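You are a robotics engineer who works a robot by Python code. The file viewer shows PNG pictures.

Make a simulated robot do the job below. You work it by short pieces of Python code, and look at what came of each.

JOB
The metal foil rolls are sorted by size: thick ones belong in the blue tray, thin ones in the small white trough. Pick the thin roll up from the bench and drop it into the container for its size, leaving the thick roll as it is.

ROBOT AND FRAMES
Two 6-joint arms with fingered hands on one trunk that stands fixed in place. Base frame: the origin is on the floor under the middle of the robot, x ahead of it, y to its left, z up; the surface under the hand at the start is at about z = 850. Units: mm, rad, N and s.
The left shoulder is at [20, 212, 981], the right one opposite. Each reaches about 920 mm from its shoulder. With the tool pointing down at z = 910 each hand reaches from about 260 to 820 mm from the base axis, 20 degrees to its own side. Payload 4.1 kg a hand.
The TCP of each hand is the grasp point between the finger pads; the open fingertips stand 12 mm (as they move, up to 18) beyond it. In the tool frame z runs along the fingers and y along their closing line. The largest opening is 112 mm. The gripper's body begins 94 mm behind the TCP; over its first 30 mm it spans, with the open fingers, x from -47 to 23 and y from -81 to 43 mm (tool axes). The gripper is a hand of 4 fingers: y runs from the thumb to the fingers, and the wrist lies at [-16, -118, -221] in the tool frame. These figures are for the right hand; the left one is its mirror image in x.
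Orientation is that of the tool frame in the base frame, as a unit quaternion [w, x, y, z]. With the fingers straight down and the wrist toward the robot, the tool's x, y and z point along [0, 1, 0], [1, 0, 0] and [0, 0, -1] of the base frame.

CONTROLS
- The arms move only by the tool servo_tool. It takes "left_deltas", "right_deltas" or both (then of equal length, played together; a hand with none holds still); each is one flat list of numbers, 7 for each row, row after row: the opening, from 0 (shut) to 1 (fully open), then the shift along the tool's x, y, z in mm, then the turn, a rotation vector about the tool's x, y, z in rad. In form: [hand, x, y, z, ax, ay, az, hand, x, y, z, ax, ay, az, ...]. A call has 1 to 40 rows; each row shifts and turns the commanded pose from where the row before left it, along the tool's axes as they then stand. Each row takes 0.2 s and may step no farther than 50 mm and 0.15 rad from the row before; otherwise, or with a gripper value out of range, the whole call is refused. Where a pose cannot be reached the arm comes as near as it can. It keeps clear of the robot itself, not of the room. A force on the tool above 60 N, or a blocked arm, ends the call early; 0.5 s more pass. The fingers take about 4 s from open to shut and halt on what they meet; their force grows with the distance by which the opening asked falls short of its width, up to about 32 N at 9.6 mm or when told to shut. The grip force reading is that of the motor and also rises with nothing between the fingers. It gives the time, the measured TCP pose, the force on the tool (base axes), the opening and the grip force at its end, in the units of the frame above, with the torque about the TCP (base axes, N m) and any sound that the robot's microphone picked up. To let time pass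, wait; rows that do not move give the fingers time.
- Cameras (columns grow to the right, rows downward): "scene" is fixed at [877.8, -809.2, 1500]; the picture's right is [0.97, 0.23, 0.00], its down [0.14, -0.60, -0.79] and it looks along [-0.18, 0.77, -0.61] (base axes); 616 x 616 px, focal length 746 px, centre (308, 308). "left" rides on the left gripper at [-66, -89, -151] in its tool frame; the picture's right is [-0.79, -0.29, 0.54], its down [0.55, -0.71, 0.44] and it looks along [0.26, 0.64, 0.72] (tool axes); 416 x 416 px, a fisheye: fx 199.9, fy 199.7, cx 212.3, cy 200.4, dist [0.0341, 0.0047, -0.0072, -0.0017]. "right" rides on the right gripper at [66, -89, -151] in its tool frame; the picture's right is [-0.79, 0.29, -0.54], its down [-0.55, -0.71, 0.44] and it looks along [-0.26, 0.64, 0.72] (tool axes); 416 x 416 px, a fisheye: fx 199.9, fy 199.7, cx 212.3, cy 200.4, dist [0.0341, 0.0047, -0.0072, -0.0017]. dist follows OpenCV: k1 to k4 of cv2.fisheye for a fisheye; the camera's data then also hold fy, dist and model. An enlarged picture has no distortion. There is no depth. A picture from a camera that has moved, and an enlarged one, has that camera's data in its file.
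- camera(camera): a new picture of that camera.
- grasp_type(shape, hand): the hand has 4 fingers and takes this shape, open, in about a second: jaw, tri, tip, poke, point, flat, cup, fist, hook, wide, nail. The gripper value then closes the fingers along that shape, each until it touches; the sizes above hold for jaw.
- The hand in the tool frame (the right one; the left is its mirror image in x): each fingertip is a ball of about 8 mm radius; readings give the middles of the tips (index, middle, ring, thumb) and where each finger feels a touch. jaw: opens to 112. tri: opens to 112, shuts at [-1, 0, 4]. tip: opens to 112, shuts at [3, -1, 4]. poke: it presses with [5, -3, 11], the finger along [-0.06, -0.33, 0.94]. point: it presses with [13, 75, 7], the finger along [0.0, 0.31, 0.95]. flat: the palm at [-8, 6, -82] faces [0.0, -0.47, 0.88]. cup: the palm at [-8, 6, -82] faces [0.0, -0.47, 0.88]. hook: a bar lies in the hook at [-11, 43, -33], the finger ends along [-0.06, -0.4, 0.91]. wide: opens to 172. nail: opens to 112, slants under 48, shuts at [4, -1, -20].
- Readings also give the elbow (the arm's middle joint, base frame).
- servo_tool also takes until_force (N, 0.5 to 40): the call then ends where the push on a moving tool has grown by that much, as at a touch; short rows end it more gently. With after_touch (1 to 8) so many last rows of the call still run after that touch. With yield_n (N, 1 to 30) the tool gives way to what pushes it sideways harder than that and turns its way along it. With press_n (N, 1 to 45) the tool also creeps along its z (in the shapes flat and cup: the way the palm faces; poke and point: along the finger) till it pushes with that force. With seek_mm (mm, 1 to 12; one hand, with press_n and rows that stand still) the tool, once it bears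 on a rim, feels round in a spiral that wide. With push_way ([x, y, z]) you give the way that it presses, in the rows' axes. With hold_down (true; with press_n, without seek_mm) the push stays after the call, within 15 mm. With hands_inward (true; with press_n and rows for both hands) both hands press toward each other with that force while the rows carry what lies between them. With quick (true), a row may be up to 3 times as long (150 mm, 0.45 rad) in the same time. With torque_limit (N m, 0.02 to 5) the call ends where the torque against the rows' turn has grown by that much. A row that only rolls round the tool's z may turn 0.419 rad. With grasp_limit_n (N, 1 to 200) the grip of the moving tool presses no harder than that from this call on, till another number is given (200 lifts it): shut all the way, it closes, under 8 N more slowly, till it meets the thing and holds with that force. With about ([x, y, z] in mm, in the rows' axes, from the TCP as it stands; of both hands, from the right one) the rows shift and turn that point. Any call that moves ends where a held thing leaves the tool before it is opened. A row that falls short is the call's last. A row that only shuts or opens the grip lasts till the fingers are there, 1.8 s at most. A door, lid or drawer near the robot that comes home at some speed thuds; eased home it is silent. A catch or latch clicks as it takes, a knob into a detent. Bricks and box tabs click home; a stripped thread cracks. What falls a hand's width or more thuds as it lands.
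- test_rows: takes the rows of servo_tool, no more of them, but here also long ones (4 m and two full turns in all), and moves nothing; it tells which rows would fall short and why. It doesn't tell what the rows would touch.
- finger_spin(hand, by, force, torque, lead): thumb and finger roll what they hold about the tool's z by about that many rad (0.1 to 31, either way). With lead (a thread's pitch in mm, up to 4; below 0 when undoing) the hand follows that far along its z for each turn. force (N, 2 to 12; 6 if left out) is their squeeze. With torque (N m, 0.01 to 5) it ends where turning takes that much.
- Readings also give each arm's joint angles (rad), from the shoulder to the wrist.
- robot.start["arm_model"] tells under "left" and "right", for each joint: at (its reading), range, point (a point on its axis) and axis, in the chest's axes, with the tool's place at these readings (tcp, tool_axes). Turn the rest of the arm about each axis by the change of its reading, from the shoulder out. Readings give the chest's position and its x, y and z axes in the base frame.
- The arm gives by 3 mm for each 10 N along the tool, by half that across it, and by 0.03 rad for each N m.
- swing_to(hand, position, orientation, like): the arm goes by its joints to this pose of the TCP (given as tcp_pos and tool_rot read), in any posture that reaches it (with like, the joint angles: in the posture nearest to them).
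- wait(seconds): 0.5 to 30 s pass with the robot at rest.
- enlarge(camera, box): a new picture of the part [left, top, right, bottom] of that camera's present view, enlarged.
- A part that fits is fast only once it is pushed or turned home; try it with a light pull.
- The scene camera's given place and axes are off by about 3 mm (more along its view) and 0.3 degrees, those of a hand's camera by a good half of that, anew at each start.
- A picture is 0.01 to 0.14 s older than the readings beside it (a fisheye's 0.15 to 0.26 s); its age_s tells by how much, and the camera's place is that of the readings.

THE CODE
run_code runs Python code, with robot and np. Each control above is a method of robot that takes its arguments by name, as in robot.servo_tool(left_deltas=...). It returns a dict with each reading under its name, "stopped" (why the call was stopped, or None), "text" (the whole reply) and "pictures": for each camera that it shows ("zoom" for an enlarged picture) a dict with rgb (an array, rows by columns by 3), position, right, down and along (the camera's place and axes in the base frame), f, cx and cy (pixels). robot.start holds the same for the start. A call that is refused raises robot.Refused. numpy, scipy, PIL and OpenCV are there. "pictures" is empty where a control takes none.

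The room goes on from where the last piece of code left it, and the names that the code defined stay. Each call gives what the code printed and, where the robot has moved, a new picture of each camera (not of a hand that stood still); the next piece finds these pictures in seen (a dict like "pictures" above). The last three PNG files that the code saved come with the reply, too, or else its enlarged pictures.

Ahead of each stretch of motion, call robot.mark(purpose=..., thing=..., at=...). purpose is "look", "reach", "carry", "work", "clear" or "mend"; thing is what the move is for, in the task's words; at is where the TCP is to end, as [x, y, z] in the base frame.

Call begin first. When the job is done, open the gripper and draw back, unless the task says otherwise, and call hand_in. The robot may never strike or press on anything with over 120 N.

Request:
begin()

```text
The code runs in /workdir/runs/start0.
time_s: 0.0
left_tcp_pos: [455.5, 87.0, 1133.9]
left_tool_rot: [0.001, 0.781, 0.625, 0.0]
left_force: [0.6, 0.6, -0.5]
left_wrist_torque: [0.02, 0.01, 0.03]
left_opening: 111.5
left_grasp_force: 0.0
left_shape: jaw
left_fingertips: [[-12.1, 63.3, 4.1], [10.9, 63.6, 4.4], [34.4, 63.7, 0.0], [-0.2, -64.0, 1.1]]
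left_joint angles: [-0.691, 0.152, 0.0, 1.819, -0.689, 0.88, 0.73]
left_elbow: [91.1, 279.3, 1337.7]
right_tcp_pos: [503.0, -306.9, 1130.0]
right_tool_rot: [0.0, 0.781, 0.624, 0.0]
right_force: [-0.2, 0.5, -0.5]
right_wrist_torque: [0.02, -0.04, -0.01]
right_opening: 111.7
right_grasp_force: 0.1
right_shape: jaw
right_fingertips: [[11.5, 63.3, 4.0], [-10.7, 64.0, 3.7], [-34.7, 63.8, -0.4], [0.3, -63.8, 2.0]]
right_joint angles: [-0.253, 0.096, 0.0, 1.71, -0.745, 0.901, 0.705]
right_elbow: [92.3, -318.0, 1329.8]
chest position: [-0.1, 1.8, 980.9]
chest axes: [[1.0, 0.0, 0.0], [0.0, 1.0, 0.0], [0.0, 0.0, 1.0]]
at 0 s; pictures: scene, right, left
```

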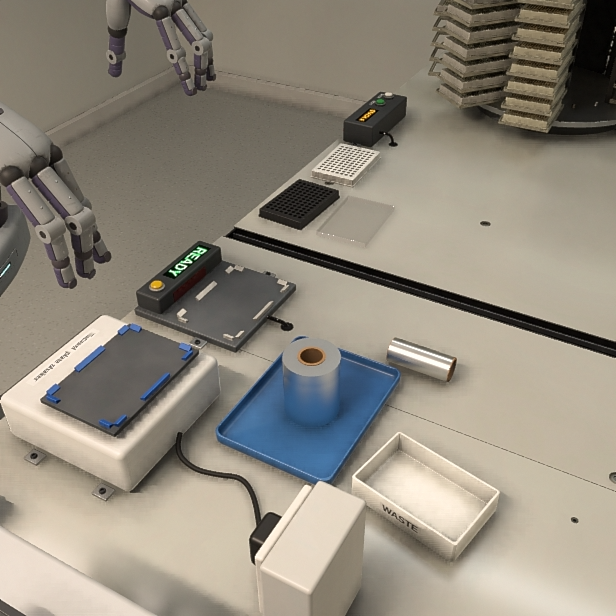

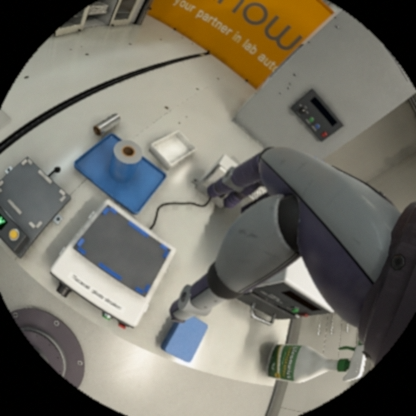

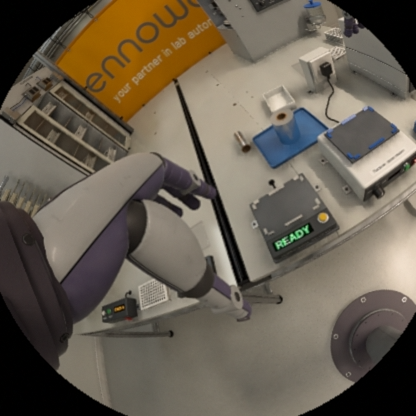

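```python
from PIL import Image
print(robot.start.keys())
for k,v in robot.start['pictures'].items():
    print(k,{a:b for a,b in v.items() if a!='rgb'})
print(robot.start['arm_model'])
z1=robot.enlarge(camera='scene',box=[370,310,480,420])
z2=robot.enlarge(camera='scene',box=[335,410,515,590])
z3=robot.enlarge(camera='right',box=[70,80,230,240])
for z in (z1,z2,z3): print({a:b for a,b in z['pictures']['zoom'].items() if a!='rgb'}, z['pictures']['zoom']['rgb'].shape)
```

```text
dict_keys(['stopped', 'text', 'time_s', 'left_tcp_pos', 'left_tool_rot', 'left_force', 'left_wrist_torque', 'left_opening', 'left_grasp_force', 'left_shape', 'left_fingertips', 'left_joint angles', 'left_elbow', 'right_tcp_pos', 'right_tool_rot', 'right_force', 'right_wrist_torque', 'right_opening', 'right_grasp_force', 'right_shape', 'right_fingertips', 'right_joint angles', 'right_elbow', 'chest position', 'chest axes', 'pictures', 'arm_model'])
scene {'position': array([ 877.8, -809.2, 1500. ]), 'right': array([0.9735, 0.2287, 0.    ]), 'down': array([ 0.1405, -0.598 , -0.7891]), 'along': array([-0.1804,  0.7682, -0.6142]), 'f': 746.0, 'cx': 308.0, 'cy': 308.0, 'age_s': 0.051}
right {'position': array([ 430.6, -225.4, 1281.5]), 'right': array([ 0.107 , -0.8357,  0.5388]), 'down': array([-0.814 , -0.3848, -0.4351]), 'along': array([ 0.5709, -0.3921, -0.7214]), 'f': 199.9, 'cx': 212.3, 'cy': 200.4, 'fy': 199.7, 'dist': array([ 0.0341,  0.0047, -0.0072, -0.0017]), 'model': 'fisheye', 'age_s': 0.243}
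left {'position': array([ 354.5,   43.6, 1286. ]), 'right': array([-0.4536, -0.7095, -0.5393]), 'down': array([-0.5712,  0.6959, -0.4351]), 'along': array([ 0.6841,  0.1107, -0.7209]), 'f': 199.9, 'cx': 212.3, 'cy': 200.4, 'fy': 199.7, 'dist': array([ 0.0341,  0.0047, -0.0072, -0.0017]), 'model': 'fisheye', 'age_s': 0.248}
{'left': {'at': [-0.69202, 0.15184, 0.0, 1.81846, -0.68958, 0.87912, 0.72955], 'range': [[-2.25147, 2.25147], [-1.46608, 2.05949], [0.0, 0.0], [0.03491, 2.56563], [-2.86234, 2.86234], [-2.00713, 2.00713], [-3.00197, 3.00197]], 'point': [[20.0, 156.6, -151.4], [20.0, 211.9, 0.0], [33.0, 239.6, 107.4], [91.0, 280.9, 360.6], [165.6, 222.3, 380.5], [343.8, 129.6, 374.3], [384.9, 120.4, 318.4]], 'axis': [[0.0, 0.3429, 0.9394], [0.6381, 0.7233, -0.264], [0.0, 0.0, 0.0], [0.6381, 0.7233, -0.264], [-0.7094, 0.6856, 0.1638], [0.6828, 0.6107, 0.4011], [-0.5872, 0.132, 0.7986]], 'slides': [False, False, False, False, False, False, False], 'tcp': [455.5, 87.6, 152.9], 'tool_axes': [[0.2193, 0.9757, 0.0], [0.9757, -0.2193, 0.0], [0.0, 0.0, -1.0]]}, 'right': {'at': [-0.25307, 0.09617, 0.0, 1.71077, -0.74578, 0.90094, 0.70441], 'range': [[-2.25147, 2.25147], [-1.46608, 2.05949], [0.0, 0.0], [0.03491, 2.56563], [-2.86234, 2.86234], [-2.00713, 2.00713], [-3.00197, 3.00197]], 'point': [[20.0, -156.6, -151.4], [20.0, -211.9, 0.0], [30.4, -247.5, 105.3], [89.6, -320.8, 350.9], [182.4, -303.2, 372.6], [383.3, -297.8, 370.9], [424.4, -307.0, 315.0]], 'axis': [[0.0, 0.3429, -0.9394], [-0.2505, 0.9094, 0.332], [0.0, 0.0, 0.0], [-0.2505, 0.9094, 0.332], [0.9413, 0.309, -0.1364], [-0.3377, 0.8569, -0.3896], [0.5872, -0.1317, -0.7987]], 'slides': [False, False, False, False, False, False, False], 'tcp': [502.2, -307.6, 149.6], 'tool_axes': [[0.219, 0.9757, 0.0002], [0.9757, -0.219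, -0.0001], [-0.0001, 0.0002, -1.0]]}}
{'position': array([ 877.8, -809.2, 1500. ]), 'right': array([0.9735, 0.2287, 0.    ]), 'down': array([ 0.1405, -0.598 , -0.7891]), 'along': array([-0.1804,  0.7682, -0.6142]), 'f': 4177.7, 'cx': -347.2, 'cy': -11.2, 'age_s': 0.051} (616, 616, 3)
{'position': array([ 877.8, -809.2, 1500. ]), 'right': array([0.9735, 0.2287, 0.    ]), 'down': array([ 0.1405, -0.598 , -0.7891]), 'along': array([-0.1804,  0.7682, -0.6142]), 'f': 2553.0, 'cx': -92.4, 'cy': -349.1, 'age_s': 0.051} (616, 616, 3)
{'position': array([ 430.6, -225.4, 1281.5]), 'right': array([ 0.107 , -0.8357,  0.5388]), 'down': array([-0.814 , -0.3848, -0.4351]), 'along': array([ 0.5709, -0.3921, -0.7214]), 'f': 385.7, 'cx': 377.4, 'cy': 321.8, 'age_s': 0.243} (416, 416, 3)
at 0 s; pictures: 002_zoom.png, 003_zoom.png, 004_zoom.png
```

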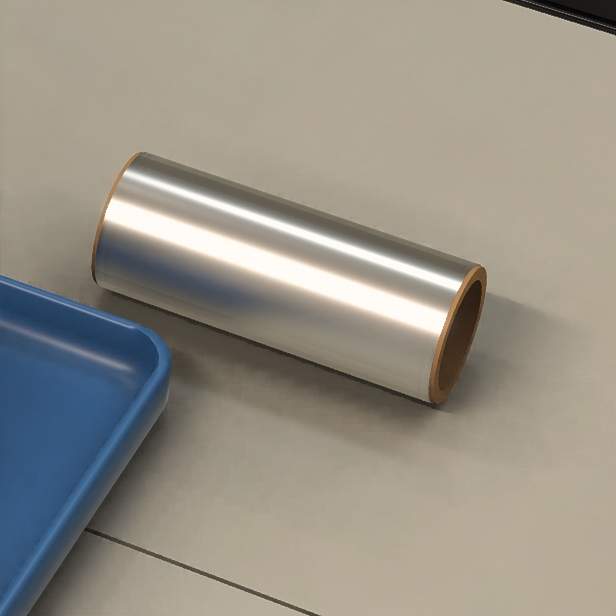

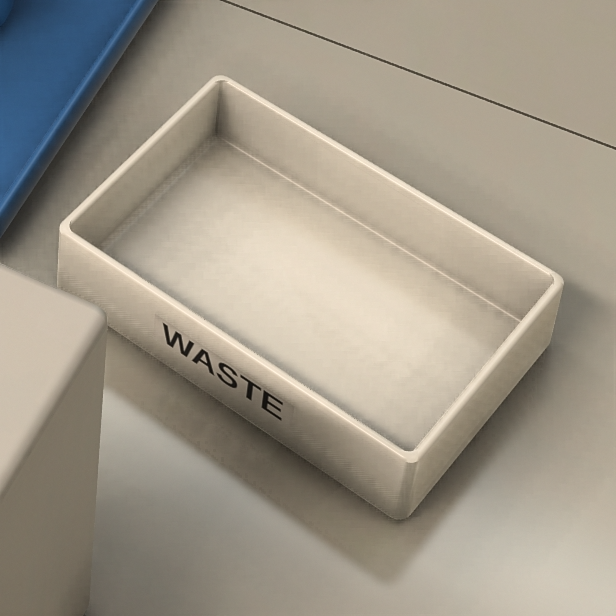

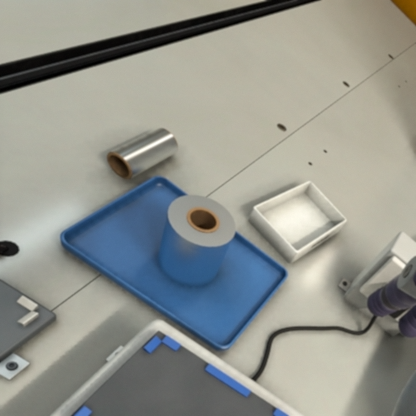

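```python
Z1=z1['pictures']['zoom'];Z2=z2['pictures']['zoom'];Z3=z3['pictures']['zoom']
Z4=robot.enlarge(camera='right',box=[85,100,135,150])['pictures']['zoom']
Z5=robot.enlarge(camera='right',box=[142,120,202,180])['pictures']['zoom']
Z6=robot.enlarge(camera='left',box=[220,70,320,170])['pictures']['zoom']
for n,z in (('a',Z4),('b',Z5),('c',Z6)):
    Image.fromarray(z['rgb']).resize((832,832),Image.LANCZOS).save(n+'.png')
```

```text
at 0 s; pictures: a.png, b.png, c.png
```

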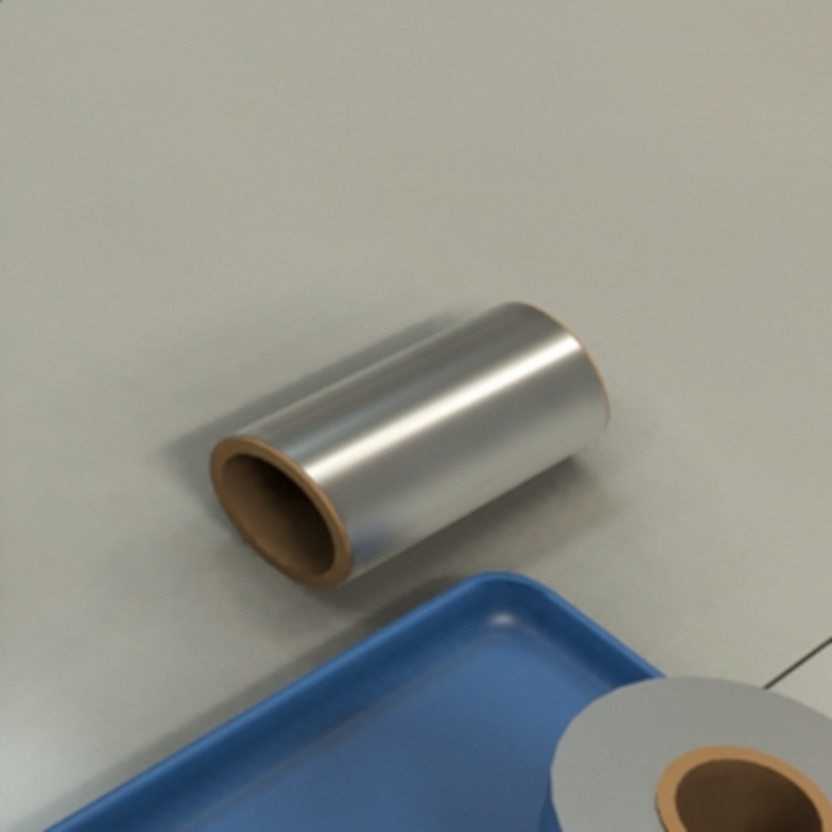

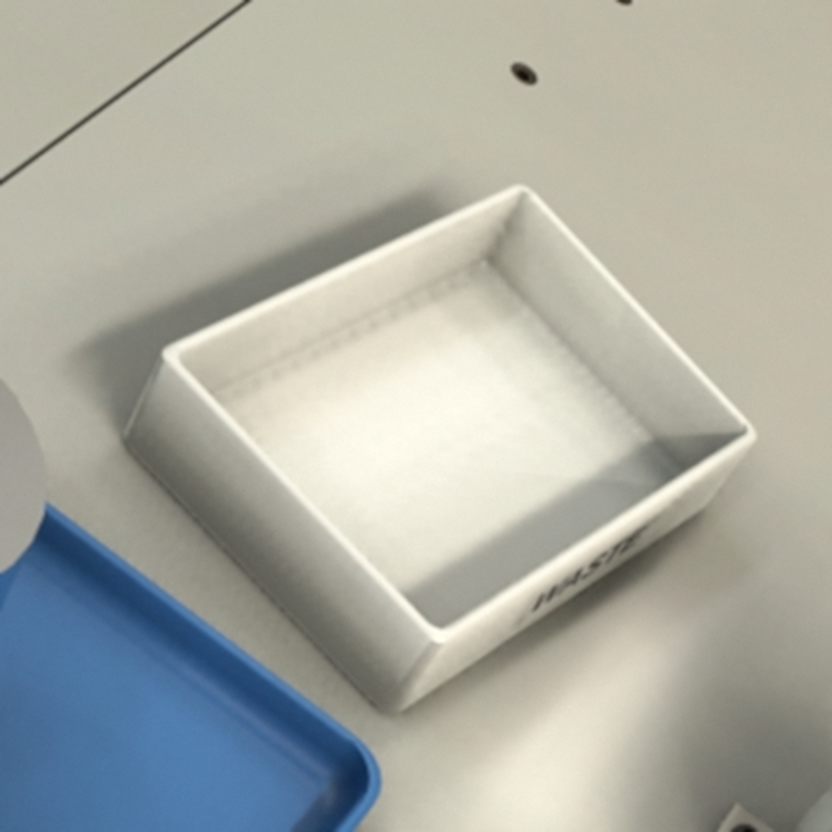

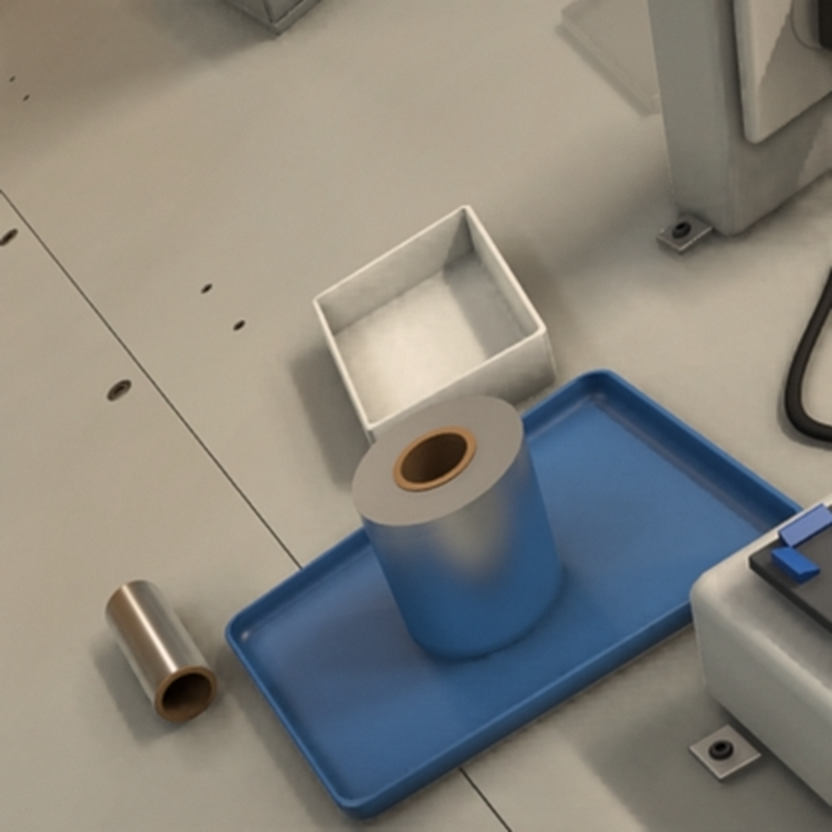

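```python
def ray(c,u,v,s=1):
    u=u/s;v=v/s
    d=c['along']+c['right']*(u-c['cx'])/c['f']+c['down']*(v-c['cy'])/c.get('fy',c['f'])
    return np.array(c['position'],float),d/np.linalg.norm(d)
def tri(*rs):
    A=np.zeros((3,3));b=np.zeros(3)
    for o,d in rs:
        M=np.eye(3)-np.outer(d,d);A+=M;b+=M@o
    p=np.linalg.solve(A,b)
    return p.round(1),[round(float(np.linalg.norm(np.cross(p-o,d))),1) for o,d in rs]
def onz(r,z):
    o,d=r;return (o+d*(z-o[2])/d[2]).round(1)
S=robot.start['pictures']['scene']
print('trough rim')
print(tri(ray(Z2,220,77),ray(Z5,168,351,2),ray(Z6,369,429,2)))
print(tri(ray(Z2,562,279),ray(Z5,523,187,2),ray(Z6,315,301,2)))
print(tri(ray(Z2,411,459),ray(Z5,754,433,2),ray(Z6,467,207,2)))
print(tri(ray(Z2,62,227),ray(Z5,439,639,2),ray(Z6,545,330,2)))
print('trough bottom', tri(ray(Z5,396,714,2),ray(Z6,555,379,2)), onz(ray(Z2,402,520),850))
print('inner floor',tri(ray(Z5,487,260,2),ray(Z6,336,333,2)))
print('roll near end',tri(ray(Z4,281,512,2),ray(Z6,185,694,2),ray(Z1,119,218)))
print('roll far end',tri(ray(Z4,553,371,2),ray(Z6,133,606,2),ray(Z1,460,335)))
for z in (865,867,870): print(onz(ray(Z1,119,218),z),onz(ray(Z1,460,335),z),onz(ray(Z4,281,512,2),z))
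print('thick top',tri(ray(S,312,356),ray(Z3,202,220),ray(Z6,435,459,2)))
print('tray corner',tri(ray(Z1,163,340),ray(Z4,497,574,2),ray(Z6,227,632,2)))
print('bolt',tri(ray(S,574.5,520),ray(Z5,524,74,2),ray(Z6,238,325,2)))
for uv in ((321,482),(365,501),(310,595),(258,567)):
    print([onz(ray(S,*uv),z) for z in (1000,1020,1040)])
Z7=robot.enlarge(camera='left',box=[280,25,380,125])['pictures']['zoom']
Z8=robot.enlarge(camera='scene',box=[230,456,390,616])['pictures']['zoom']
Z9=robot.enlarge(camera='right',box=[160,70,320,230])['pictures']['zoom']
```

```text
trough rim
(array([ 844.1, -230.5,  876.2]), [3.5, 0.8, 3.1])
(array([ 954.5, -289.7,  876.3]), [4.8, 1.1, 4.1])
(array([ 915.2, -362.9,  876.3]), [4.4, 1.3, 3.9])
(array([ 804.4, -303.8,  876.5]), [4.2, 1.1, 3.3])
trough bottom (array([ 805.5, -306.9,  844.9]), [0.6, 0.6]) [ 919.  -360.9  850. ]
inner floor (array([ 945.4, -291.5,  855.4]), [1.7, 1.7])
roll near end (array([814.2, -76. , 863.5]), [0.6, 2.2, 2.8])
roll far end (array([893.9, -99.5, 863.8]), [0.8, 2.9, 3.5])
[815.9 -74.3 865. ] [895.9 -96.4 865. ] [812.1 -77.  865. ]
[816.1 -76.6 867. ] [895.8 -98.7 867. ] [810.3 -77.7 867. ]
[816.4 -80.1 870. ] [ 895.7 -102.   870. ] [807.6 -78.8 870. ]
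thick top (array([ 733.8, -188.8,  932.6]), [3.4, 0.9, 2.8])
tray corner (array([ 828.8, -113.9,  861.2]), [4.1, 0.8, 3.3])
bolt (array([1035.8, -284.8,  847.4]), [4.6, 1.4, 3.3])
[array([ 796. , -412.9, 1000. ]), array([ 799.2, -428.7, 1020. ]), array([ 802.5, -444.6, 1040. ])]
[array([ 835.2, -423.7, 1000. ]), array([ 836.9, -439.1, 1020. ]), array([ 838.6, -454.5, 1040. ])]
[array([ 810.4, -515.7, 1000. ]), array([ 813.1, -527.4, 1020. ]), array([ 815.8, -539.2, 1040. ])]
[array([ 767. , -502.2, 1000. ]), array([ 771.4, -514.5, 1020. ]), array([ 775.8, -526.8, 1040. ])]
at 0 s; pictures: 008_zoom.png, 009_zoom.png, 010_zoom.png
```

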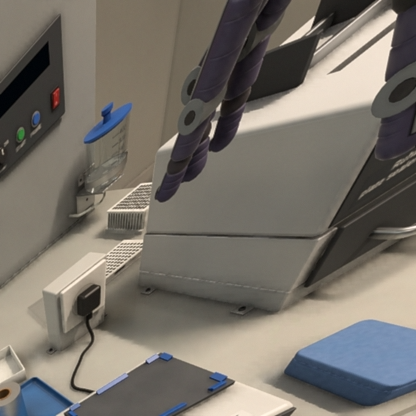

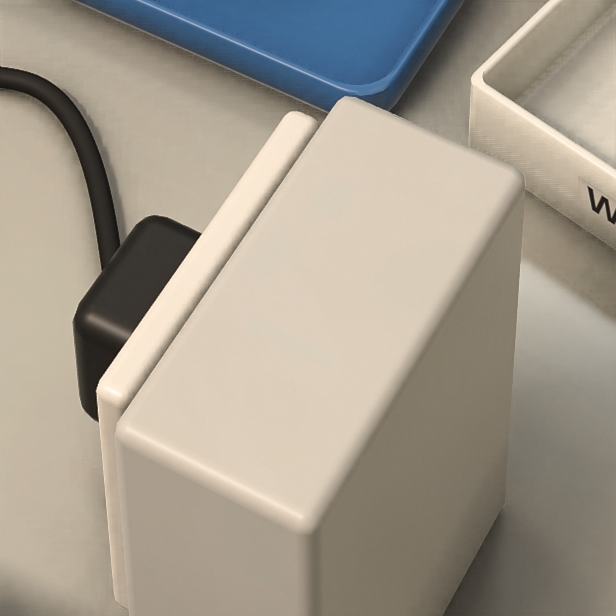

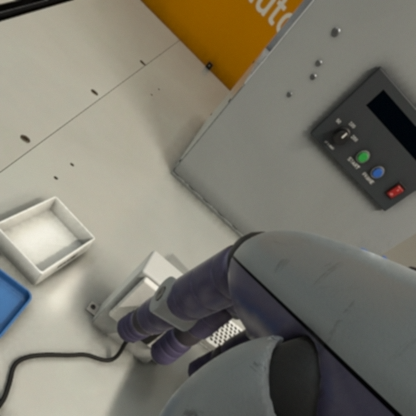

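```python
from scipy.spatial.transform import Rotation as Rot, Slerp
from scipy.optimize import least_squares
AM=robot.start['arm_model']['right'];CH=np.array(robot.start['chest position'])
def fk(q):
    R=np.eye(3);t=np.zeros(3);pts=[]
    for i in range(7):
        p=np.array(AM['point'][i]);ax=np.array(AM['axis'][i])
        pts.append(R@p+t+CH)
        if np.linalg.norm(ax)<.5: continue
        Ri=Rot.from_rotvec(ax/np.linalg.norm(ax)*(q[i]-AM['at'][i])).as_matrix()
        t=t+R@(p-Ri@p);R=R@Ri
    return R@np.array(AM['tcp'])+t+CH, R@np.array(AM['tool_axes']).T, pts
idx=[0,1,3,4,5,6];rg=np.array(AM['range'])[idx]
def ik(p,R,q0):
    def f(x):
        q=np.zeros(7);q[idx]=x;pp,RR,_=fk(q)
        return np.r_[pp-p,300*Rot.from_matrix(RR@R.T).as_rotvec()]
    s=least_squares(f,np.clip(np.array(q0)[idx],rg[:,0]+1e-4,rg[:,1]-1e-4),bounds=(rg[:,0],rg[:,1]))
    q=np.zeros(7);q[idx]=s.x;return q,np.linalg.norm(s.fun)
def q2R(q): return Rot.from_quat([q[1],q[2],q[3],q[0]]).as_matrix()
def ori(yaw,phi,psi):
    y,f,s=np.radians([yaw,phi,psi])
    a=np.array([np.cos(y),np.sin(y),0]);l=np.array([-np.sin(y),np.cos(y),0]);u=np.array([0,0,1.])
    z=np.sin(f)*a-np.cos(f)*u
    R=np.c_[np.cross(l,z),l,z]
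    return Rot.from_rotvec(-a*s).as_matrix()@R
SH=np.array([20,-211.9,0])+CH
for name,p,yaws in (('roll',[852,-87,872],[-16]),('trough',[878,-296,885],[-28,-35])):
  for yaw in yaws:
    for phi in (42,46,50,54,58):
      for psi in (0,8):
        R=ori(yaw,phi,psi);w=p+R@[-16,-118,-221]
        q,e=ik(np.array(p,float),R,AM['at'])
        print(name,yaw,phi,psi,round(np.linalg.norm(w-SH)),w.round(),q.round(2),round(e,1),fk(q)[2][3].round())
```

```text
roll -16 42 0 674 [ 689. -163. 1047.] [-0.01  1.4   0.    0.31 -2.82 -0.67  1.28] 9.1 [ 393. -216. 1007.]
roll -16 42 8 684 [ 696. -138. 1062.] [-0.02  1.3   0.    0.53 -2.86 -0.56  1.23] 28.6 [ 388. -225. 1043.]
roll -16 46 0 662 [ 677. -160. 1037.] [-0.01  1.35  0.    0.46 -2.75 -0.54  1.17] 0.0 [ 391. -221. 1025.]
roll -16 46 8 672 [ 684. -136. 1052.] [-0.03  1.29  0.    0.58 -2.86 -0.48  1.19] 18.7 [ 388. -224. 1048.]
roll -16 50 0 651 [ 667. -157. 1026.] [-0.03  1.24  0.    0.83 -2.35 -0.26  0.72] 0.0 [ 383. -229. 1068.]
roll -16 50 8 660 [ 673. -135. 1041.] [-0.11  1.16  0.    1.08 -1.78 -0.04  0.09] 22.0 [ 373. -211. 1103.]
roll -16 54 0 640 [ 657. -154. 1015.] [-0.13  1.18  0.    1.04 -1.29 -0.12 -0.34] 0.0 [ 375. -204. 1098.]
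roll -16 54 8 649 [ 662. -134. 1030.] [-0.12  1.18  0.    1.04 -1.77 -0.04  0.04] 7.9 [ 375. -208. 1097.]
roll -16 58 0 631 [ 647. -151. 1003.] [-0.17  1.18  0.    1.04 -0.74 -0.12 -0.9 ] 0.0 [ 372. -189. 1104.]
roll -16 58 8 639 [ 653. -133. 1018.] [-0.21  1.2   0.    0.96 -0.74  0.04 -0.98] 0.0 [ 372. -175. 1101.]
trough -28 42 0 699 [ 703. -336. 1060.] [ 0.22  1.31  0.    0.33 -2.75 -0.65  1.2 ] 29.2 [ 379. -308. 1011.]
trough -28 42 8 709 [ 715. -314. 1075.] [ 0.21  1.27  0.    0.38 -2.86 -0.64  1.22] 41.2 [ 378. -307. 1025.]
trough -28 46 0 686 [ 692. -331. 1050.] [ 0.22  1.32  0.    0.34 -2.72 -0.6   1.14] 19.0 [ 380. -306. 1008.]
trough -28 46 8 696 [ 703. -309. 1065.] [ 0.2   1.28  0.    0.38 -2.86 -0.6   1.18] 30.4 [ 379. -305. 1023.]
trough -28 50 0 675 [ 682. -326. 1039.] [ 0.22  1.32  0.    0.35 -2.68 -0.55  1.06] 9.1 [ 381. -305. 1006.]
trough -28 50 8 684 [ 693. -306. 1054.] [ 0.2   1.29  0.    0.38 -2.86 -0.55  1.14] 19.7 [ 380. -302. 1019.]
trough -28 54 0 664 [ 673. -321. 1028.] [ 0.21  1.29  0.    0.49 -2.54 -0.43  0.89] 0.0 [ 379. -307. 1020.]
trough -28 54 8 672 [ 683. -302. 1043.] [ 0.19  1.31  0.    0.36 -2.86 -0.52  1.11] 9.1 [ 382. -298. 1013.]
trough -28 58 0 654 [ 665. -316. 1016.] [ 0.14  1.16  0.    0.89 -1.63 -0.18 -0.06] 0.0 [ 373. -296. 1071.]
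trough -28 58 8 662 [ 674. -299. 1031.] [ 0.19  1.3   0.    0.43 -2.8  -0.42  1.01] 0.0 [ 381. -298. 1019.]
trough -35 42 0 692 [ 699. -315. 1060.] [ 0.21  1.3   0.    0.33 -2.86 -0.59  1.38] 25.0 [ 381. -302. 1015.]
trough -35 42 8 705 [ 714. -294. 1075.] [-0.03  1.32  0.    0.29 -0.23  0.66 -1.29] 35.5 [ 389. -221. 1040.]
trough -35 46 0 680 [ 689. -308. 1050.] [ 0.2   1.31  0.    0.34 -2.86 -0.53  1.34] 15.4 [ 382. -299. 1013.]
trough -35 46 8 693 [ 703. -288. 1065.] [-0.03  1.32  0.    0.29 -0.26  0.61 -1.3 ] 25.5 [ 390. -220. 1037.]
trough -35 50 0 669 [ 680. -301. 1039.] [ 0.19  1.32  0.    0.34 -2.86 -0.48  1.3 ] 6.0 [ 383. -296. 1009.]
trough -35 50 8 681 [ 693. -283. 1054.] [-0.03  1.33  0.    0.3  -0.29  0.55 -1.31] 15.7 [ 390. -219. 1033.]
trough -35 54 0 659 [ 672. -296. 1028.] [ 0.19  1.25  0.    0.57 -2.72 -0.28  1.11] 0.0 [ 378. -301. 1035.]
trough -35 54 8 670 [ 684. -278. 1043.] [-0.03  1.34  0.    0.31 -0.32  0.5  -1.32] 6.2 [ 391. -218. 1030.]
trough -35 58 0 650 [ 664. -290. 1016.] [ 0.01  1.19  0.    0.77 -0.52  0.07 -1.06] 0.0 [ 379. -251. 1077.]
trough -35 58 8 660 [ 675. -274. 1031.] [-0.02  1.26  0.    0.58 -0.52  0.28 -1.15] 0.0 [ 385. -231. 1058.]
at 0 s; pictures: none, as the robot has not moved
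```

```python
H1=robot.enlarge(camera='scene',box=[0,90,210,300])['pictures']['zoom']
H2=robot.enlarge(camera='scene',box=[90,0,230,140])['pictures']['zoom']
H3=robot.enlarge(camera='left',box=[228,128,258,158])['pictures']['zoom']
```

```text
at 0 s; pictures: 011_zoom.png, 012_zoom.png, 013_zoom.png
```

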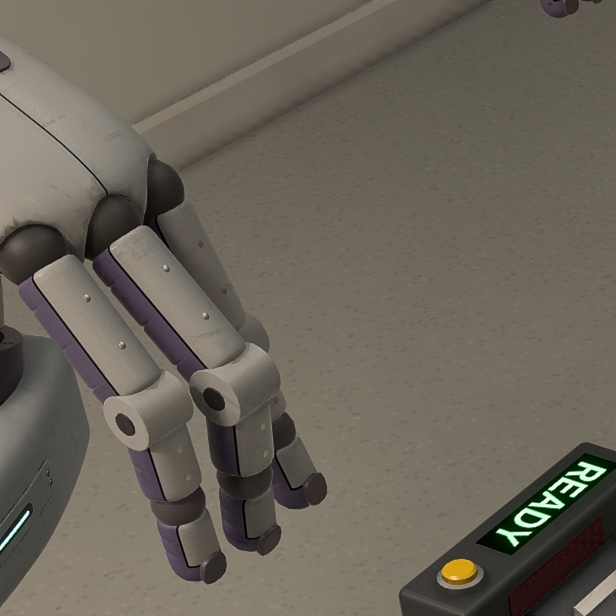

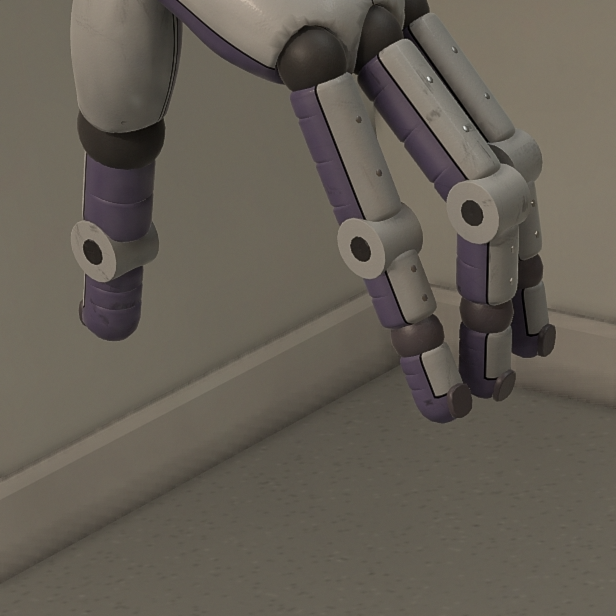

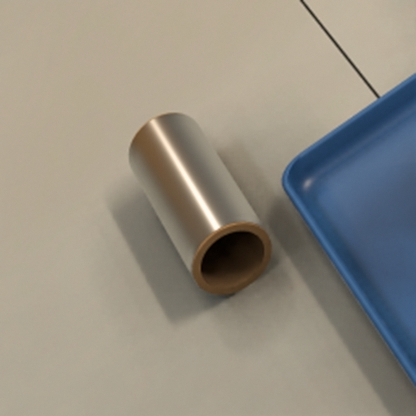

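```python
print('post',tri(ray(Z8,347,97),ray(Z9,141,270),ray(Z7,57,295)),tri(ray(Z8,525,178),ray(Z9,155,251),ray(Z7,43,290)))
print('shaker',[onz(ray(S,*uv),900) for uv in ((219,362),(125,464))],[onz(ray(S,*uv),915) for uv in ((199,350),(118,432))])
print('thick',onz(ray(S,283,356),936),onz(ray(S,341,356),936))
# roll diameter from silhouettes
o,d1=ray(Z1,478,265);o,d2=ray(Z1,434,403);print('dia',np.linalg.norm(np.array([894,-99,864])-o)*np.linalg.norm(d1-d2))
o,d1=ray(Z4,237,435,2);o,d2=ray(Z4,330,588,2);print('dia',np.linalg.norm(np.array([814,-76,864])-o)*np.linalg.norm(d1-d2))
print('near end, hand cameras',tri(ray(Z4,281,512,2),ray(H3,232,259)))
def ik2(p,R,q4s=(-0.7,0,-1.4)):
    best=None
    for a in q4s:
        q,e=ik(np.array(p,float),R,[-.1,1.15,0,1,a,0.1,-1.65-a])
        c=e*10+abs(q[4]+0.7)
        if best is None or c<best[0]: best=(c,q,e)
    return best[1:]
for name,p,yaws in (('roll',[852,-87,871],[-16,-22]),('above',[845,-87,965],[-16,-22]),('trough',[878,-296,882],[-28,-35]),('abovet',[878,-296,965],[-28,-35])):
  for yaw in yaws:
    for phi in (54,57,60,63):
      for psi in (4,10):
        R=ori(yaw,phi,psi);w=p+R@[-16,-118,-221]
        q,e=ik2(p,R)
        print(name,yaw,phi,psi,round(np.linalg.norm(w-SH)),q.round(2),round(e,1))
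```

```text
post (array([ 787.6, -395.4,  974.4]), [4.4, 1.0, 5.2]) (array([ 831.9, -410. ,  975.9]), [4.2, 1.5, 3.4])
shaker [array([ 621.9, -185.7,  900. ]), array([ 577.6, -357.2,  900. ])] [array([ 598.3, -186.5,  915. ]), array([ 559.9, -330. ,  915. ])]
thick [ 704.8 -196.8  936. ] [ 769.  -181.7  936. ]
dia 32.34772386859298
dia 32.14374609049649
near end, hand cameras (array([811.9, -77. , 863.9]), [0.9, 0.9])
roll -16 54 4 644 [-0.22  1.26  0.    0.67 -0.    0.29 -1.62] 0.0
roll -16 54 10 651 [-0.24  1.28  0.    0.65 -0.25  0.35 -1.44] 0.0
roll -16 57 4 637 [-0.18  1.19  0.    1.02 -0.9  -0.04 -0.77] 0.0
roll -16 57 10 643 [-0.23  1.24  0.    0.81 -0.4   0.19 -1.31] 0.0
roll -16 60 4 630 [-0.2   1.19  0.    0.98 -0.46 -0.04 -1.23] 0.0
roll -16 60 10 636 [-0.22  1.22  0.    0.9  -0.56  0.09 -1.19] 5.1
roll -16 63 4 624 [-0.21  1.19  0.    0.97 -0.23 -0.07 -1.48] 0.0
roll -16 63 10 629 [-0.22  1.22  0.    0.89 -0.32  0.06 -1.46] 10.7
roll -22 54 4 642 [-0.09  1.21  0.    0.96 -2.28 -0.03  0.64] 0.0
roll -22 54 10 651 [-0.24  1.25  0.    0.85 -0.87  0.21 -0.75] 0.0
roll -22 57 4 635 [-0.07  1.23  0.    0.86 -2.74 -0.07  1.06] 6.2
roll -22 57 10 643 [-0.14  1.21  0.    1.01 -1.88  0.09  0.17] 0.0
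roll -22 60 4 628 [-0.07  1.24  0.    0.86 -2.86 -0.02  1.15] 12.8
roll -22 60 10 636 [-0.1   1.21  0.    0.98 -2.43  0.06  0.66] 0.0
roll -22 63 4 622 [-0.21  1.19  0.    0.9   0.5  -0.06 -2.18] 18.8
roll -22 63 10 629 [-0.07  1.22  0.    0.93 -2.86  0.04  1.05] 0.1
above -16 54 4 650 [-0.27  1.15  0.    0.61 -0.09  0.46 -1.5 ] 0.0
above -16 54 10 659 [-0.29  1.22  0.    0.48 -0.22  0.59 -1.45] 0.0
above -16 57 4 642 [-0.27  1.11  0.    0.75 -0.12  0.32 -1.5 ] 0.0
above -16 57 10 650 [-0.29  1.14  0.    0.69 -0.3   0.41 -1.4 ] 0.0
above -16 60 4 633 [-0.27  1.08  0.    0.86 -0.18  0.2  -1.48] 0.0
above -16 60 10 641 [-0.28  1.1   0.    0.85 -0.43  0.26 -1.3 ] 0.0
above -16 63 4 626 [-0.26  1.05  0.    0.99 -0.38  0.06 -1.31] 1.1
above -16 63 10 633 [-0.14  1.05  0.    1.09 -2.07 -0.02  0.24] 0.0
above -22 54 4 648 [-0.29  1.13  0.    0.77 -0.46  0.32 -1.08] 0.0
above -22 54 10 658 [-0.31  1.2   0.    0.6  -0.48  0.5  -1.14] 0.0
above -22 57 4 640 [-0.25  1.07  0.    1.02 -1.09  0.12 -0.5 ] 0.0
above -22 57 10 649 [-0.3   1.13  0.    0.83 -0.72  0.32 -0.92] 0.0
above -22 60 4 632 [-0.14  1.05  0.    1.06 -2.28  0.02  0.61] 0.0
above -22 60 10 641 [-0.25  1.07  0.    1.03 -1.3   0.17 -0.39] 0.0
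above -22 63 4 624 [-0.11  1.07  0.    0.96 -2.86 -0.03  1.14] 2.9
above -22 63 10 633 [-0.18  1.06  0.    1.1  -1.97  0.11  0.22] 0.0
trough -28 54 4 668 [ 0.21  1.34  0.    0.33 -2.76 -0.52  1.06] 3.7
trough -28 54 10 674 [-0.    1.34  0.    0.25 -0.11  0.58 -1.61] 11.4
trough -28 57 4 660 [ 0.2   1.24  0.    0.63 -2.5  -0.31  0.76] 0.0
trough -28 57 10 666 [-0.    1.35  0.    0.25 -0.1   0.54 -1.65] 4.5
trough -28 60 4 653 [ 0.03  1.25  0.    0.48  0.13  0.34 -1.83] 0.0
trough -28 60 10 659 [ 0.    1.29  0.    0.42 -0.1   0.4  -1.67] 0.0
trough -28 63 4 646 [ 0.07  1.16  0.    0.93 -0.97 -0.11 -0.79] 0.0
trough -28 63 10 652 [ 0.07  1.16  0.    0.92 -1.28 -0.03 -0.55] 0.0
trough -35 54 4 664 [-0.01  1.35  0.    0.28 -0.21  0.48 -1.38] 1.9
trough -35 54 10 673 [-0.03  1.35  0.    0.33 -0.37  0.5  -1.3 ] 8.2
trough -35 57 4 657 [ 0.07  1.18  0.    0.88 -1.48  0.02 -0.16] 1.7
trough -35 57 10 665 [-0.03  1.35  0.    0.34 -0.4   0.46 -1.3 ] 1.2
trough -35 60 4 650 [ 0.01  1.22  0.    0.73 -0.65  0.11 -1.  ] 5.4
trough -35 60 10 658 [ 0.02  1.21  0.    0.81 -1.13  0.14 -0.59] 0.0
trough -35 63 4 644 [ 0.01  1.24  0.    0.69 -0.51  0.1  -1.17] 12.9
trough -35 63 10 651 [ 0.12  1.19  0.    0.86 -2.24  0.03  0.43] 0.0
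abovet -28 54 4 679 [ 0.17  1.23  0.    0.3  -2.86 -0.62  1.18] 14.2
abovet -28 54 10 687 [-0.05  1.23  0.    0.27 -0.15  0.66 -1.56] 21.4
abovet -28 57 4 671 [ 0.17  1.24  0.    0.31 -2.84 -0.58  1.13] 6.8
abovet -28 57 10 678 [-0.05  1.24  0.    0.26 -0.15  0.63 -1.6 ] 14.0
abovet -28 60 4 662 [ 0.17  1.21  0.    0.42 -2.77 -0.48  1.03] 0.0
abovet -28 60 10 669 [-0.04  1.25  0.    0.26 -0.14  0.59 -1.63] 6.9
abovet -28 63 4 655 [-0.02  1.16  0.    0.48  0.02  0.39 -1.74] 0.0
abovet -28 63 10 661 [-0.04  1.25  0.    0.28 -0.13  0.55 -1.67] 0.0
abovet -35 54 4 676 [-0.05  1.24  0.    0.29 -0.25  0.57 -1.34] 11.4
abovet -35 54 10 686 [-0.07  1.24  0.    0.32 -0.37  0.6  -1.29] 18.6
abovet -35 57 4 667 [-0.05  1.25  0.    0.3  -0.26  0.53 -1.36] 4.3
abovet -35 57 10 677 [-0.07  1.25  0.    0.33 -0.39  0.56 -1.3 ] 11.2
abovet -35 60 4 659 [-0.05  1.17  0.    0.53 -0.38  0.35 -1.26] 0.0
abovet -35 60 10 668 [-0.07  1.25  0.    0.34 -0.42  0.52 -1.31] 3.9
abovet -35 63 4 652 [ 0.06  1.07  0.    0.92 -1.72  0.03  0.02] 0.0
abovet -35 63 10 660 [-0.06  1.16  0.    0.62 -0.63  0.32 -1.12] 0.0
at 0 s; pictures: none, as the robot has not moved
```

```python
def jac(q):
    p,R,_=fk(q);J=[]
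    for i in idx:
        qq=np.array(q,float);qq[i]+=1e-5;p2,R2,_=fk(qq)
        J.append(np.r_[p2-p,250*Rot.from_matrix(R2@R.T).as_rotvec()]/1e-5)
    return np.array(J).T
def cond(q):
    J=jac(q);return round(np.linalg.svd(J)[1][-1]*np.sign(np.linalg.det(J)),1)
print(cond(AM['at']))
QS=[-.15,1.25,0,.55,-.2,.45,-1.5]
for name,p,yaws,phis in (('roll',[850,-87,871],[-16],(48,50,52,54)),('above',[835,-85,965],[-16],(48,51,54)),('trough',[873,-294,882],[-28,-33],(54,56,58,60)),('abovet',[855,-285,955],[-28],(52,54,57,60))):
  for yaw in yaws:
    for phi in phis:
      for psi in (4,8,12):
        R=ori(yaw,phi,psi);w=p+R@[-16,-118,-221]
        q,e=ik(np.array(p,float),R,QS)
        print(name,yaw,phi,psi,round(np.linalg.norm(w-SH)),q.round(2),round(e,1),cond(q))
```

```text
72.4
roll -16 48 4 659 [-0.22  1.37  0.    0.36 -0.    0.58 -1.55] 0.0 13.2
roll -16 48 8 664 [-0.23  1.42  0.    0.25 -0.1   0.66 -1.51] 2.5 -0.0
roll -16 48 12 669 [-0.25  1.42  0.    0.28 -0.19  0.67 -1.46] 6.3 0.0
roll -16 50 4 653 [-0.22  1.3   0.    0.52 -0.    0.45 -1.57] 0.0 29.2
roll -16 50 8 658 [-0.23  1.34  0.    0.45 -0.12  0.52 -1.5 ] 0.0 18.2
roll -16 50 12 663 [-0.25  1.42  0.    0.28 -0.2   0.65 -1.48] 1.3 0.0
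roll -16 52 4 648 [-0.22  1.27  0.    0.62 -0.    0.36 -1.59] 0.0 36.2
roll -16 52 8 652 [-0.23  1.29  0.    0.59 -0.15  0.4  -1.49] 0.0 27.6
roll -16 52 12 657 [-0.25  1.33  0.    0.53 -0.26  0.47 -1.43] 0.0 19.7
roll -16 54 4 642 [-0.22  1.25  0.    0.7  -0.    0.28 -1.62] 0.0 32.7
roll -16 54 8 647 [-0.23  1.26  0.    0.7  -0.19  0.3  -1.47] 0.0 26.1
roll -16 54 12 652 [-0.25  1.28  0.    0.67 -0.33  0.35 -1.38] 0.0 22.0
above -16 48 4 659 [-0.27  1.23  0.    0.37 -0.07  0.7  -1.47] 0.0 12.4
above -16 48 8 665 [-0.29  1.29  0.    0.26 -0.14  0.79 -1.44] 3.3 -0.0
above -16 48 12 671 [-0.31  1.29  0.    0.28 -0.22  0.8  -1.42] 7.8 0.0
above -16 51 4 650 [-0.27  1.14  0.    0.62 -0.09  0.51 -1.47] 0.0 32.7
above -16 51 8 656 [-0.29  1.18  0.    0.54 -0.18  0.59 -1.43] 0.0 23.7
above -16 51 12 662 [-0.31  1.26  0.    0.35 -0.24  0.73 -1.43] 0.0 6.2
above -16 54 4 641 [-0.27  1.09  0.    0.76 -0.13  0.37 -1.46] 0.0 35.1
above -16 54 8 646 [-0.29  1.11  0.    0.72 -0.24  0.43 -1.39] 0.0 31.0
above -16 54 12 652 [-0.3   1.15  0.    0.66 -0.32  0.5  -1.36] 0.0 26.6
trough -28 54 4 663 [ 0.02  1.35  0.    0.21  0.05  0.58 -1.69] 2.5 0.0
trough -28 54 8 667 [ 0.    1.34  0.    0.24 -0.06  0.59 -1.63] 5.4 -0.0
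trough -28 54 12 671 [-0.01  1.34  0.    0.27 -0.16  0.59 -1.58] 8.5 -0.0
trough -28 56 4 657 [ 0.02  1.28  0.    0.38  0.07  0.46 -1.73] 0.0 18.2
trough -28 56 8 661 [ 0.    1.35  0.    0.24 -0.05  0.56 -1.66] 0.8 -0.0
trough -28 56 12 666 [-0.01  1.35  0.    0.27 -0.16  0.57 -1.61] 3.8 -0.0
trough -28 58 4 652 [ 0.02  1.24  0.    0.5   0.1   0.36 -1.78] 0.0 32.2
trough -28 58 8 656 [ 0.    1.26  0.    0.47 -0.06  0.4  -1.67] 0.0 22.8
trough -28 58 12 660 [-0.01  1.31  0.    0.38 -0.17  0.48 -1.61] 0.0 10.3
trough -28 60 4 648 [ 0.02  1.21  0.    0.57  0.14  0.29 -1.84] 0.0 36.9
trough -28 60 8 651 [ 0.01  1.22  0.    0.58 -0.05  0.3  -1.7 ] 0.0 28.8
trough -28 60 12 655 [-0.01  1.24  0.    0.56 -0.21  0.34 -1.59] 0.0 21.0
trough -33 54 4 660 [-0.    1.29  0.    0.41 -0.15  0.43 -1.45] 0.0 13.6
trough -33 54 8 665 [-0.02  1.35  0.    0.29 -0.23  0.53 -1.42] 2.4 0.0
trough -33 54 12 671 [-0.03  1.34  0.    0.32 -0.34  0.54 -1.37] 6.4 0.0
trough -33 56 4 655 [-0.    1.23  0.    0.58 -0.21  0.29 -1.41] 0.0 19.9
trough -33 56 8 660 [-0.02  1.27  0.    0.49 -0.31  0.38 -1.36] 0.0 13.7
trough -33 56 12 665 [-0.03  1.35  0.    0.32 -0.35  0.51 -1.38] 1.7 0.0
trough -33 58 4 650 [ 0.    1.2   0.    0.7  -0.33  0.17 -1.31] 0.0 10.3
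trough -33 58 8 655 [-0.01  1.22  0.    0.67 -0.47  0.23 -1.21] 0.0 10.4
trough -33 58 12 660 [-0.03  1.26  0.    0.57 -0.5   0.34 -1.24] 0.0 11.3
trough -33 60 4 645 [ 0.01  1.18  0.    0.79 -0.49  0.08 -1.18] 3.0 -0.0
trough -33 60 8 650 [ 0.01  1.19  0.    0.82 -0.82  0.11 -0.89] 2.8 0.0
trough -33 60 12 655 [ 0.    1.19  0.    0.81 -0.92  0.17 -0.84] 0.0 3.5
abovet -28 52 4 659 [-0.03  1.19  0.    0.34 -0.03  0.65 -1.57] 0.0 10.2
abovet -28 52 8 665 [-0.05  1.23  0.    0.26 -0.11  0.72 -1.54] 3.0 -0.0
abovet -28 52 12 670 [-0.07  1.23  0.    0.28 -0.2   0.73 -1.51] 6.9 -0.0
abovet -28 54 4 653 [-0.03  1.12  0.    0.53 -0.03  0.51 -1.59] 0.0 28.0
abovet -28 54 8 658 [-0.05  1.16  0.    0.44 -0.13  0.59 -1.54] 0.0 16.7
abovet -28 54 12 664 [-0.07  1.23  0.    0.28 -0.2   0.71 -1.53] 1.7 0.0
abovet -28 57 4 645 [-0.03  1.07  0.    0.67 -0.04  0.37 -1.62] 0.0 36.7
abovet -28 57 8 650 [-0.05  1.08  0.    0.65 -0.17  0.41 -1.53] 0.0 30.1
abovet -28 57 12 655 [-0.06  1.11  0.    0.59 -0.27  0.48 -1.48] 0.0 24.0
abovet -28 60 4 637 [-0.03  1.03  0.    0.78 -0.03  0.26 -1.65] 0.0 29.0
abovet -28 60 8 641 [-0.04  1.04  0.    0.78 -0.22  0.28 -1.51] 0.0 24.5
abovet -28 60 12 646 [-0.06  1.06  0.    0.76 -0.36  0.32 -1.42] 0.0 22.5
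at 0 s; pictures: none, as the robot has not moved
```

```python
def rows_from(poses,p0,R0):
    out=[];p=np.array(p0,float);R=R0
    for g,pp,RR in poses:
        out+= [float(g)]+list(map(float,R.T@(pp-p)))+list(map(float,Rot.from_matrix(R.T@RR).as_rotvec()))
        p,R=pp,RR
    return out
def ease(n): 
    t=np.arange(1,n+1)/n; return 0.35*t+0.65*(3*t**2-2*t**3)
def bez(P,s):
    P=[np.array(p,float) for p in P]
    while len(P)>1: P=[(1-s)*a+s*b for a,b in zip(P[:-1],P[1:])]
    return P[0]
def path(P,R0,R1,g0,g1,n):
    sl=Slerp([0,1],Rot.from_matrix([R0,R1]))
    return [(g0+(g1-g0)*s,bez(P,s),sl(min(s,1)).as_matrix()) for s in ease(n)]
def check(ps,q):
    for g,p,R in ps:
        q,e=ik(p,R,q);print(p.round(),'cam',(p+R@[66,-89,-151]).round(),q.round(2),round(e,1),cond(q))
st=robot.start
p0=np.array(st['right_tcp_pos']);R0=q2R(st['right_tool_rot'])
RG=ori(-16,52,5);PRE=np.array([838,-82,935.])
ps=path([p0,[640,-200,1110],[815,-80,1020],PRE],R0,RG,1,0.5,20)
check(ps,st['right_joint angles'])
rows=rows_from(ps,p0,R0);a=np.array(rows).reshape(-1,7)
print(np.linalg.norm(a[:,1:4],axis=1).max(),np.linalg.norm(a[:,4:],axis=1).max())
full=ps+[(.5,np.array([850,-87,871.]),RG),(.3,np.array([835,-85,965.]),RG),(.3,np.array([855,-285,955.]),ori(-28,57,4)),(.3,np.array([874,-294,880.]),ori(-28,59,4))]
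print(robot.test_rows(right_deltas=rows_from(full,p0,R0))['text'])
```

```text
[ 512. -300. 1129.] cam [ 436. -215. 1277.] [-0.26  0.12  0.    1.7  -0.76  0.88  0.69] 0.0 70.7
[ 525. -290. 1126.] cam [ 443. -205. 1271.] [-0.27  0.15  0.    1.7  -0.79  0.85  0.68] 0.0 68.5
[ 542. -277. 1123.] cam [ 452. -192. 1263.] [-0.28  0.18  0.    1.69 -0.82  0.82  0.66] 0.0 65.6
[ 561. -262. 1118.] cam [ 464. -177. 1253.] [-0.3   0.23  0.    1.67 -0.86  0.78  0.64] 0.0 62.0
[ 583. -246. 1112.] cam [ 477. -162. 1241.] [-0.31  0.29  0.    1.65 -0.9   0.73  0.61] 0.0 57.8
[ 608. -228. 1104.] cam [ 491. -147. 1226.] [-0.32  0.35  0.    1.62 -0.95  0.68  0.57] 0.0 53.0
[ 634. -209. 1094.] cam [ 507. -132. 1209.] [-0.32  0.41  0.    1.58 -0.99  0.63  0.53] 0.0 48.0
[ 661. -190. 1083.] cam [ 524. -119. 1190.] [-0.32  0.49  0.    1.53 -1.03  0.58  0.48] 0.0 42.7
[ 687. -171. 1071.] cam [ 542. -107. 1170.] [-0.32  0.56  0.    1.48 -1.07  0.52  0.41] 0.0 37.6
[ 713. -154. 1057.] cam [ 559.  -98. 1148.] [-0.32  0.64  0.    1.42 -1.09  0.47  0.32] 0.0 32.5
[ 738. -137. 1042.] cam [ 576.  -91. 1126.] [-0.31  0.71  0.    1.35 -1.09  0.42  0.22] 0.0 27.8
[ 760. -123. 1027.] cam [ 593.  -88. 1104.] [-0.31  0.79  0.    1.27 -1.06  0.37  0.08] 0.0 23.5
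[ 780. -110. 1012.] cam [ 608.  -87. 1082.] [-0.3   0.86  0.    1.19 -0.99  0.34 -0.09] 0.0 19.9
[ 796. -101.  997.] cam [ 621.  -88. 1062.] [-0.3   0.93  0.    1.1  -0.87  0.31 -0.31] 0.0 17.7
[810. -93. 983.] cam [ 633.  -92. 1043.] [-0.3   0.99  0.    1.01 -0.7   0.31 -0.57] 0.0 17.8
[820. -88. 970.] cam [ 642.  -97. 1026.] [-0.3   1.04  0.    0.91 -0.53  0.33 -0.83] 0.0 20.6
[828. -84. 959.] cam [ 649. -103. 1012.] [-0.29  1.09  0.    0.83 -0.38  0.35 -1.06] 0.0 24.9
[833. -83. 949.] cam [ 655. -109. 1000.] [-0.28  1.12  0.    0.76 -0.26  0.38 -1.23] 0.0 29.0
[836. -82. 941.] cam [ 659. -115.  990.] [-0.27  1.14  0.    0.72 -0.18  0.4  -1.37] 0.0 32.3
[838. -82. 935.] cam [ 661. -120.  984.] [-0.26  1.16  0.    0.7  -0.13  0.41 -1.46] 0.0 34.5
34.92615574314698 0.11590285141695768
every row is in reach
right fingertips at the last pose, as now bent (base frame): [[900.0, -238.0, 863.0], [911.0, -241.0, 883.0], [920.0, -244.0, 905.0], [845.0, -351.0, 883.0]]
at 0 s; pictures: scene
```

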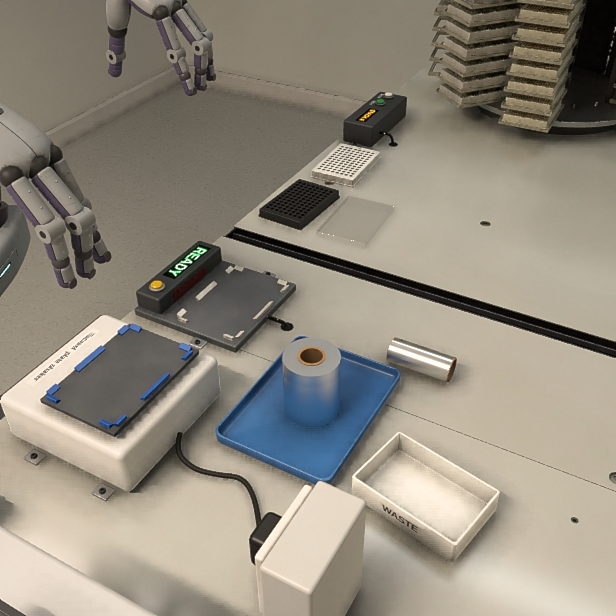

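```python
robot.mark(purpose='reach',thing='thin foil roll',at=PRE.tolist())
r=robot.servo_tool(right_deltas=rows)
print(r['text'])
```

```text
time_s: 4.5
left_tcp_pos: [455.5, 87.0, 1134.0]
left_tool_rot: [0.001, 0.781, 0.625, 0.0]
left_force: [0.6, 1.1, 1.3]
left_wrist_torque: [-0.02, -0.02, 0.04]
left_opening: 111.5
left_grasp_force: 0.0
left_shape: jaw
left_fingertips: [[-12.1, 63.3, 4.1], [10.9, 63.6, 4.4], [34.4, 63.7, 0.0], [-0.2, -64.0, 1.1]]
left_joint angles: [-0.691, 0.152, 0.0, 1.819, -0.689, 0.88, 0.73]
left_elbow: [91.1, 279.3, 1337.7]
right_tcp_pos: [836.2, -81.8, 935.6]
right_tool_rot: [0.428, 0.105, 0.892, -0.1]
right_force: [0.4, -0.2, -0.4]
right_wrist_torque: [0.03, 0.03, -0.01]
right_opening: 55.7
right_grasp_force: 0.1
right_shape: jaw
right_fingertips: [[8.4, 35.6, 5.3], [-11.0, 35.5, 4.0], [-32.2, 36.6, -0.4], [-0.2, -36.0, 3.3]]
right_joint angles: [-0.269, 1.15, 0.0, 0.709, -0.134, 0.405, -1.452]
right_elbow: [362.3, -165.1, 1126.8]
right joints allow a turn about the tool's z of: [0.0, 0.0]
chest position: [-0.1, 1.7, 980.9]
chest axes: [[1.0, 0.0, 0.0], [0.0, 1.0, 0.0001], [0.0, -0.0001, 1.0]]
at 4 s; pictures: scene, right
```

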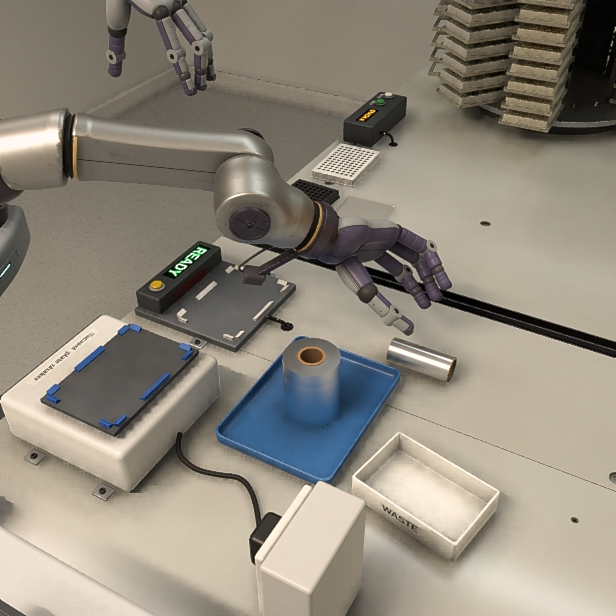

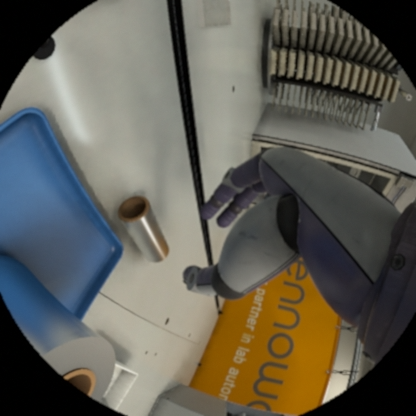

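```python
A1=robot.enlarge(camera='right',box=[95,180,195,280])['pictures']['zoom']
A2=robot.enlarge(camera='scene',box=[345,260,475,390])['pictures']['zoom']
A3=robot.enlarge(camera='left',box=[210,85,300,175])['pictures']['zoom']
Image.fromarray(A1['rgb']).resize((832,832),Image.LANCZOS).save('a.png')
Image.fromarray(A2['rgb']).save('b.png')
Image.fromarray(A3['rgb']).resize((832,832),Image.LANCZOS).save('c.png')
def proj(c,p):
    d=np.array(p)-c['position'];z=d@c['along']
    return np.array([c['cx']+c['f']*(d@c['right'])/z,c['cy']+c.get('fy',c['f'])*(d@c['down'])/z])
pc=np.array(r['right_tcp_pos']);Rc=q2R(r['right_tool_rot'])
for t in r['right_fingertips']:
    w=pc+Rc@t;print(w.round(1),proj(A2,w).round(),(2*proj(A3,w)).round())
```

```text
[844.7 -48.3 922.6] [355. 212.] [135. 552.]
[855.6 -50.  938.6] [401. 174.] [104. 512.]
[865.6 -49.9 957.9] [447. 120.] [ 66. 470.]
[ 828.9 -117.2  936.9] [266. 322.] [268. 408.]
at 4 s; pictures: a.png, b.png, c.png
```

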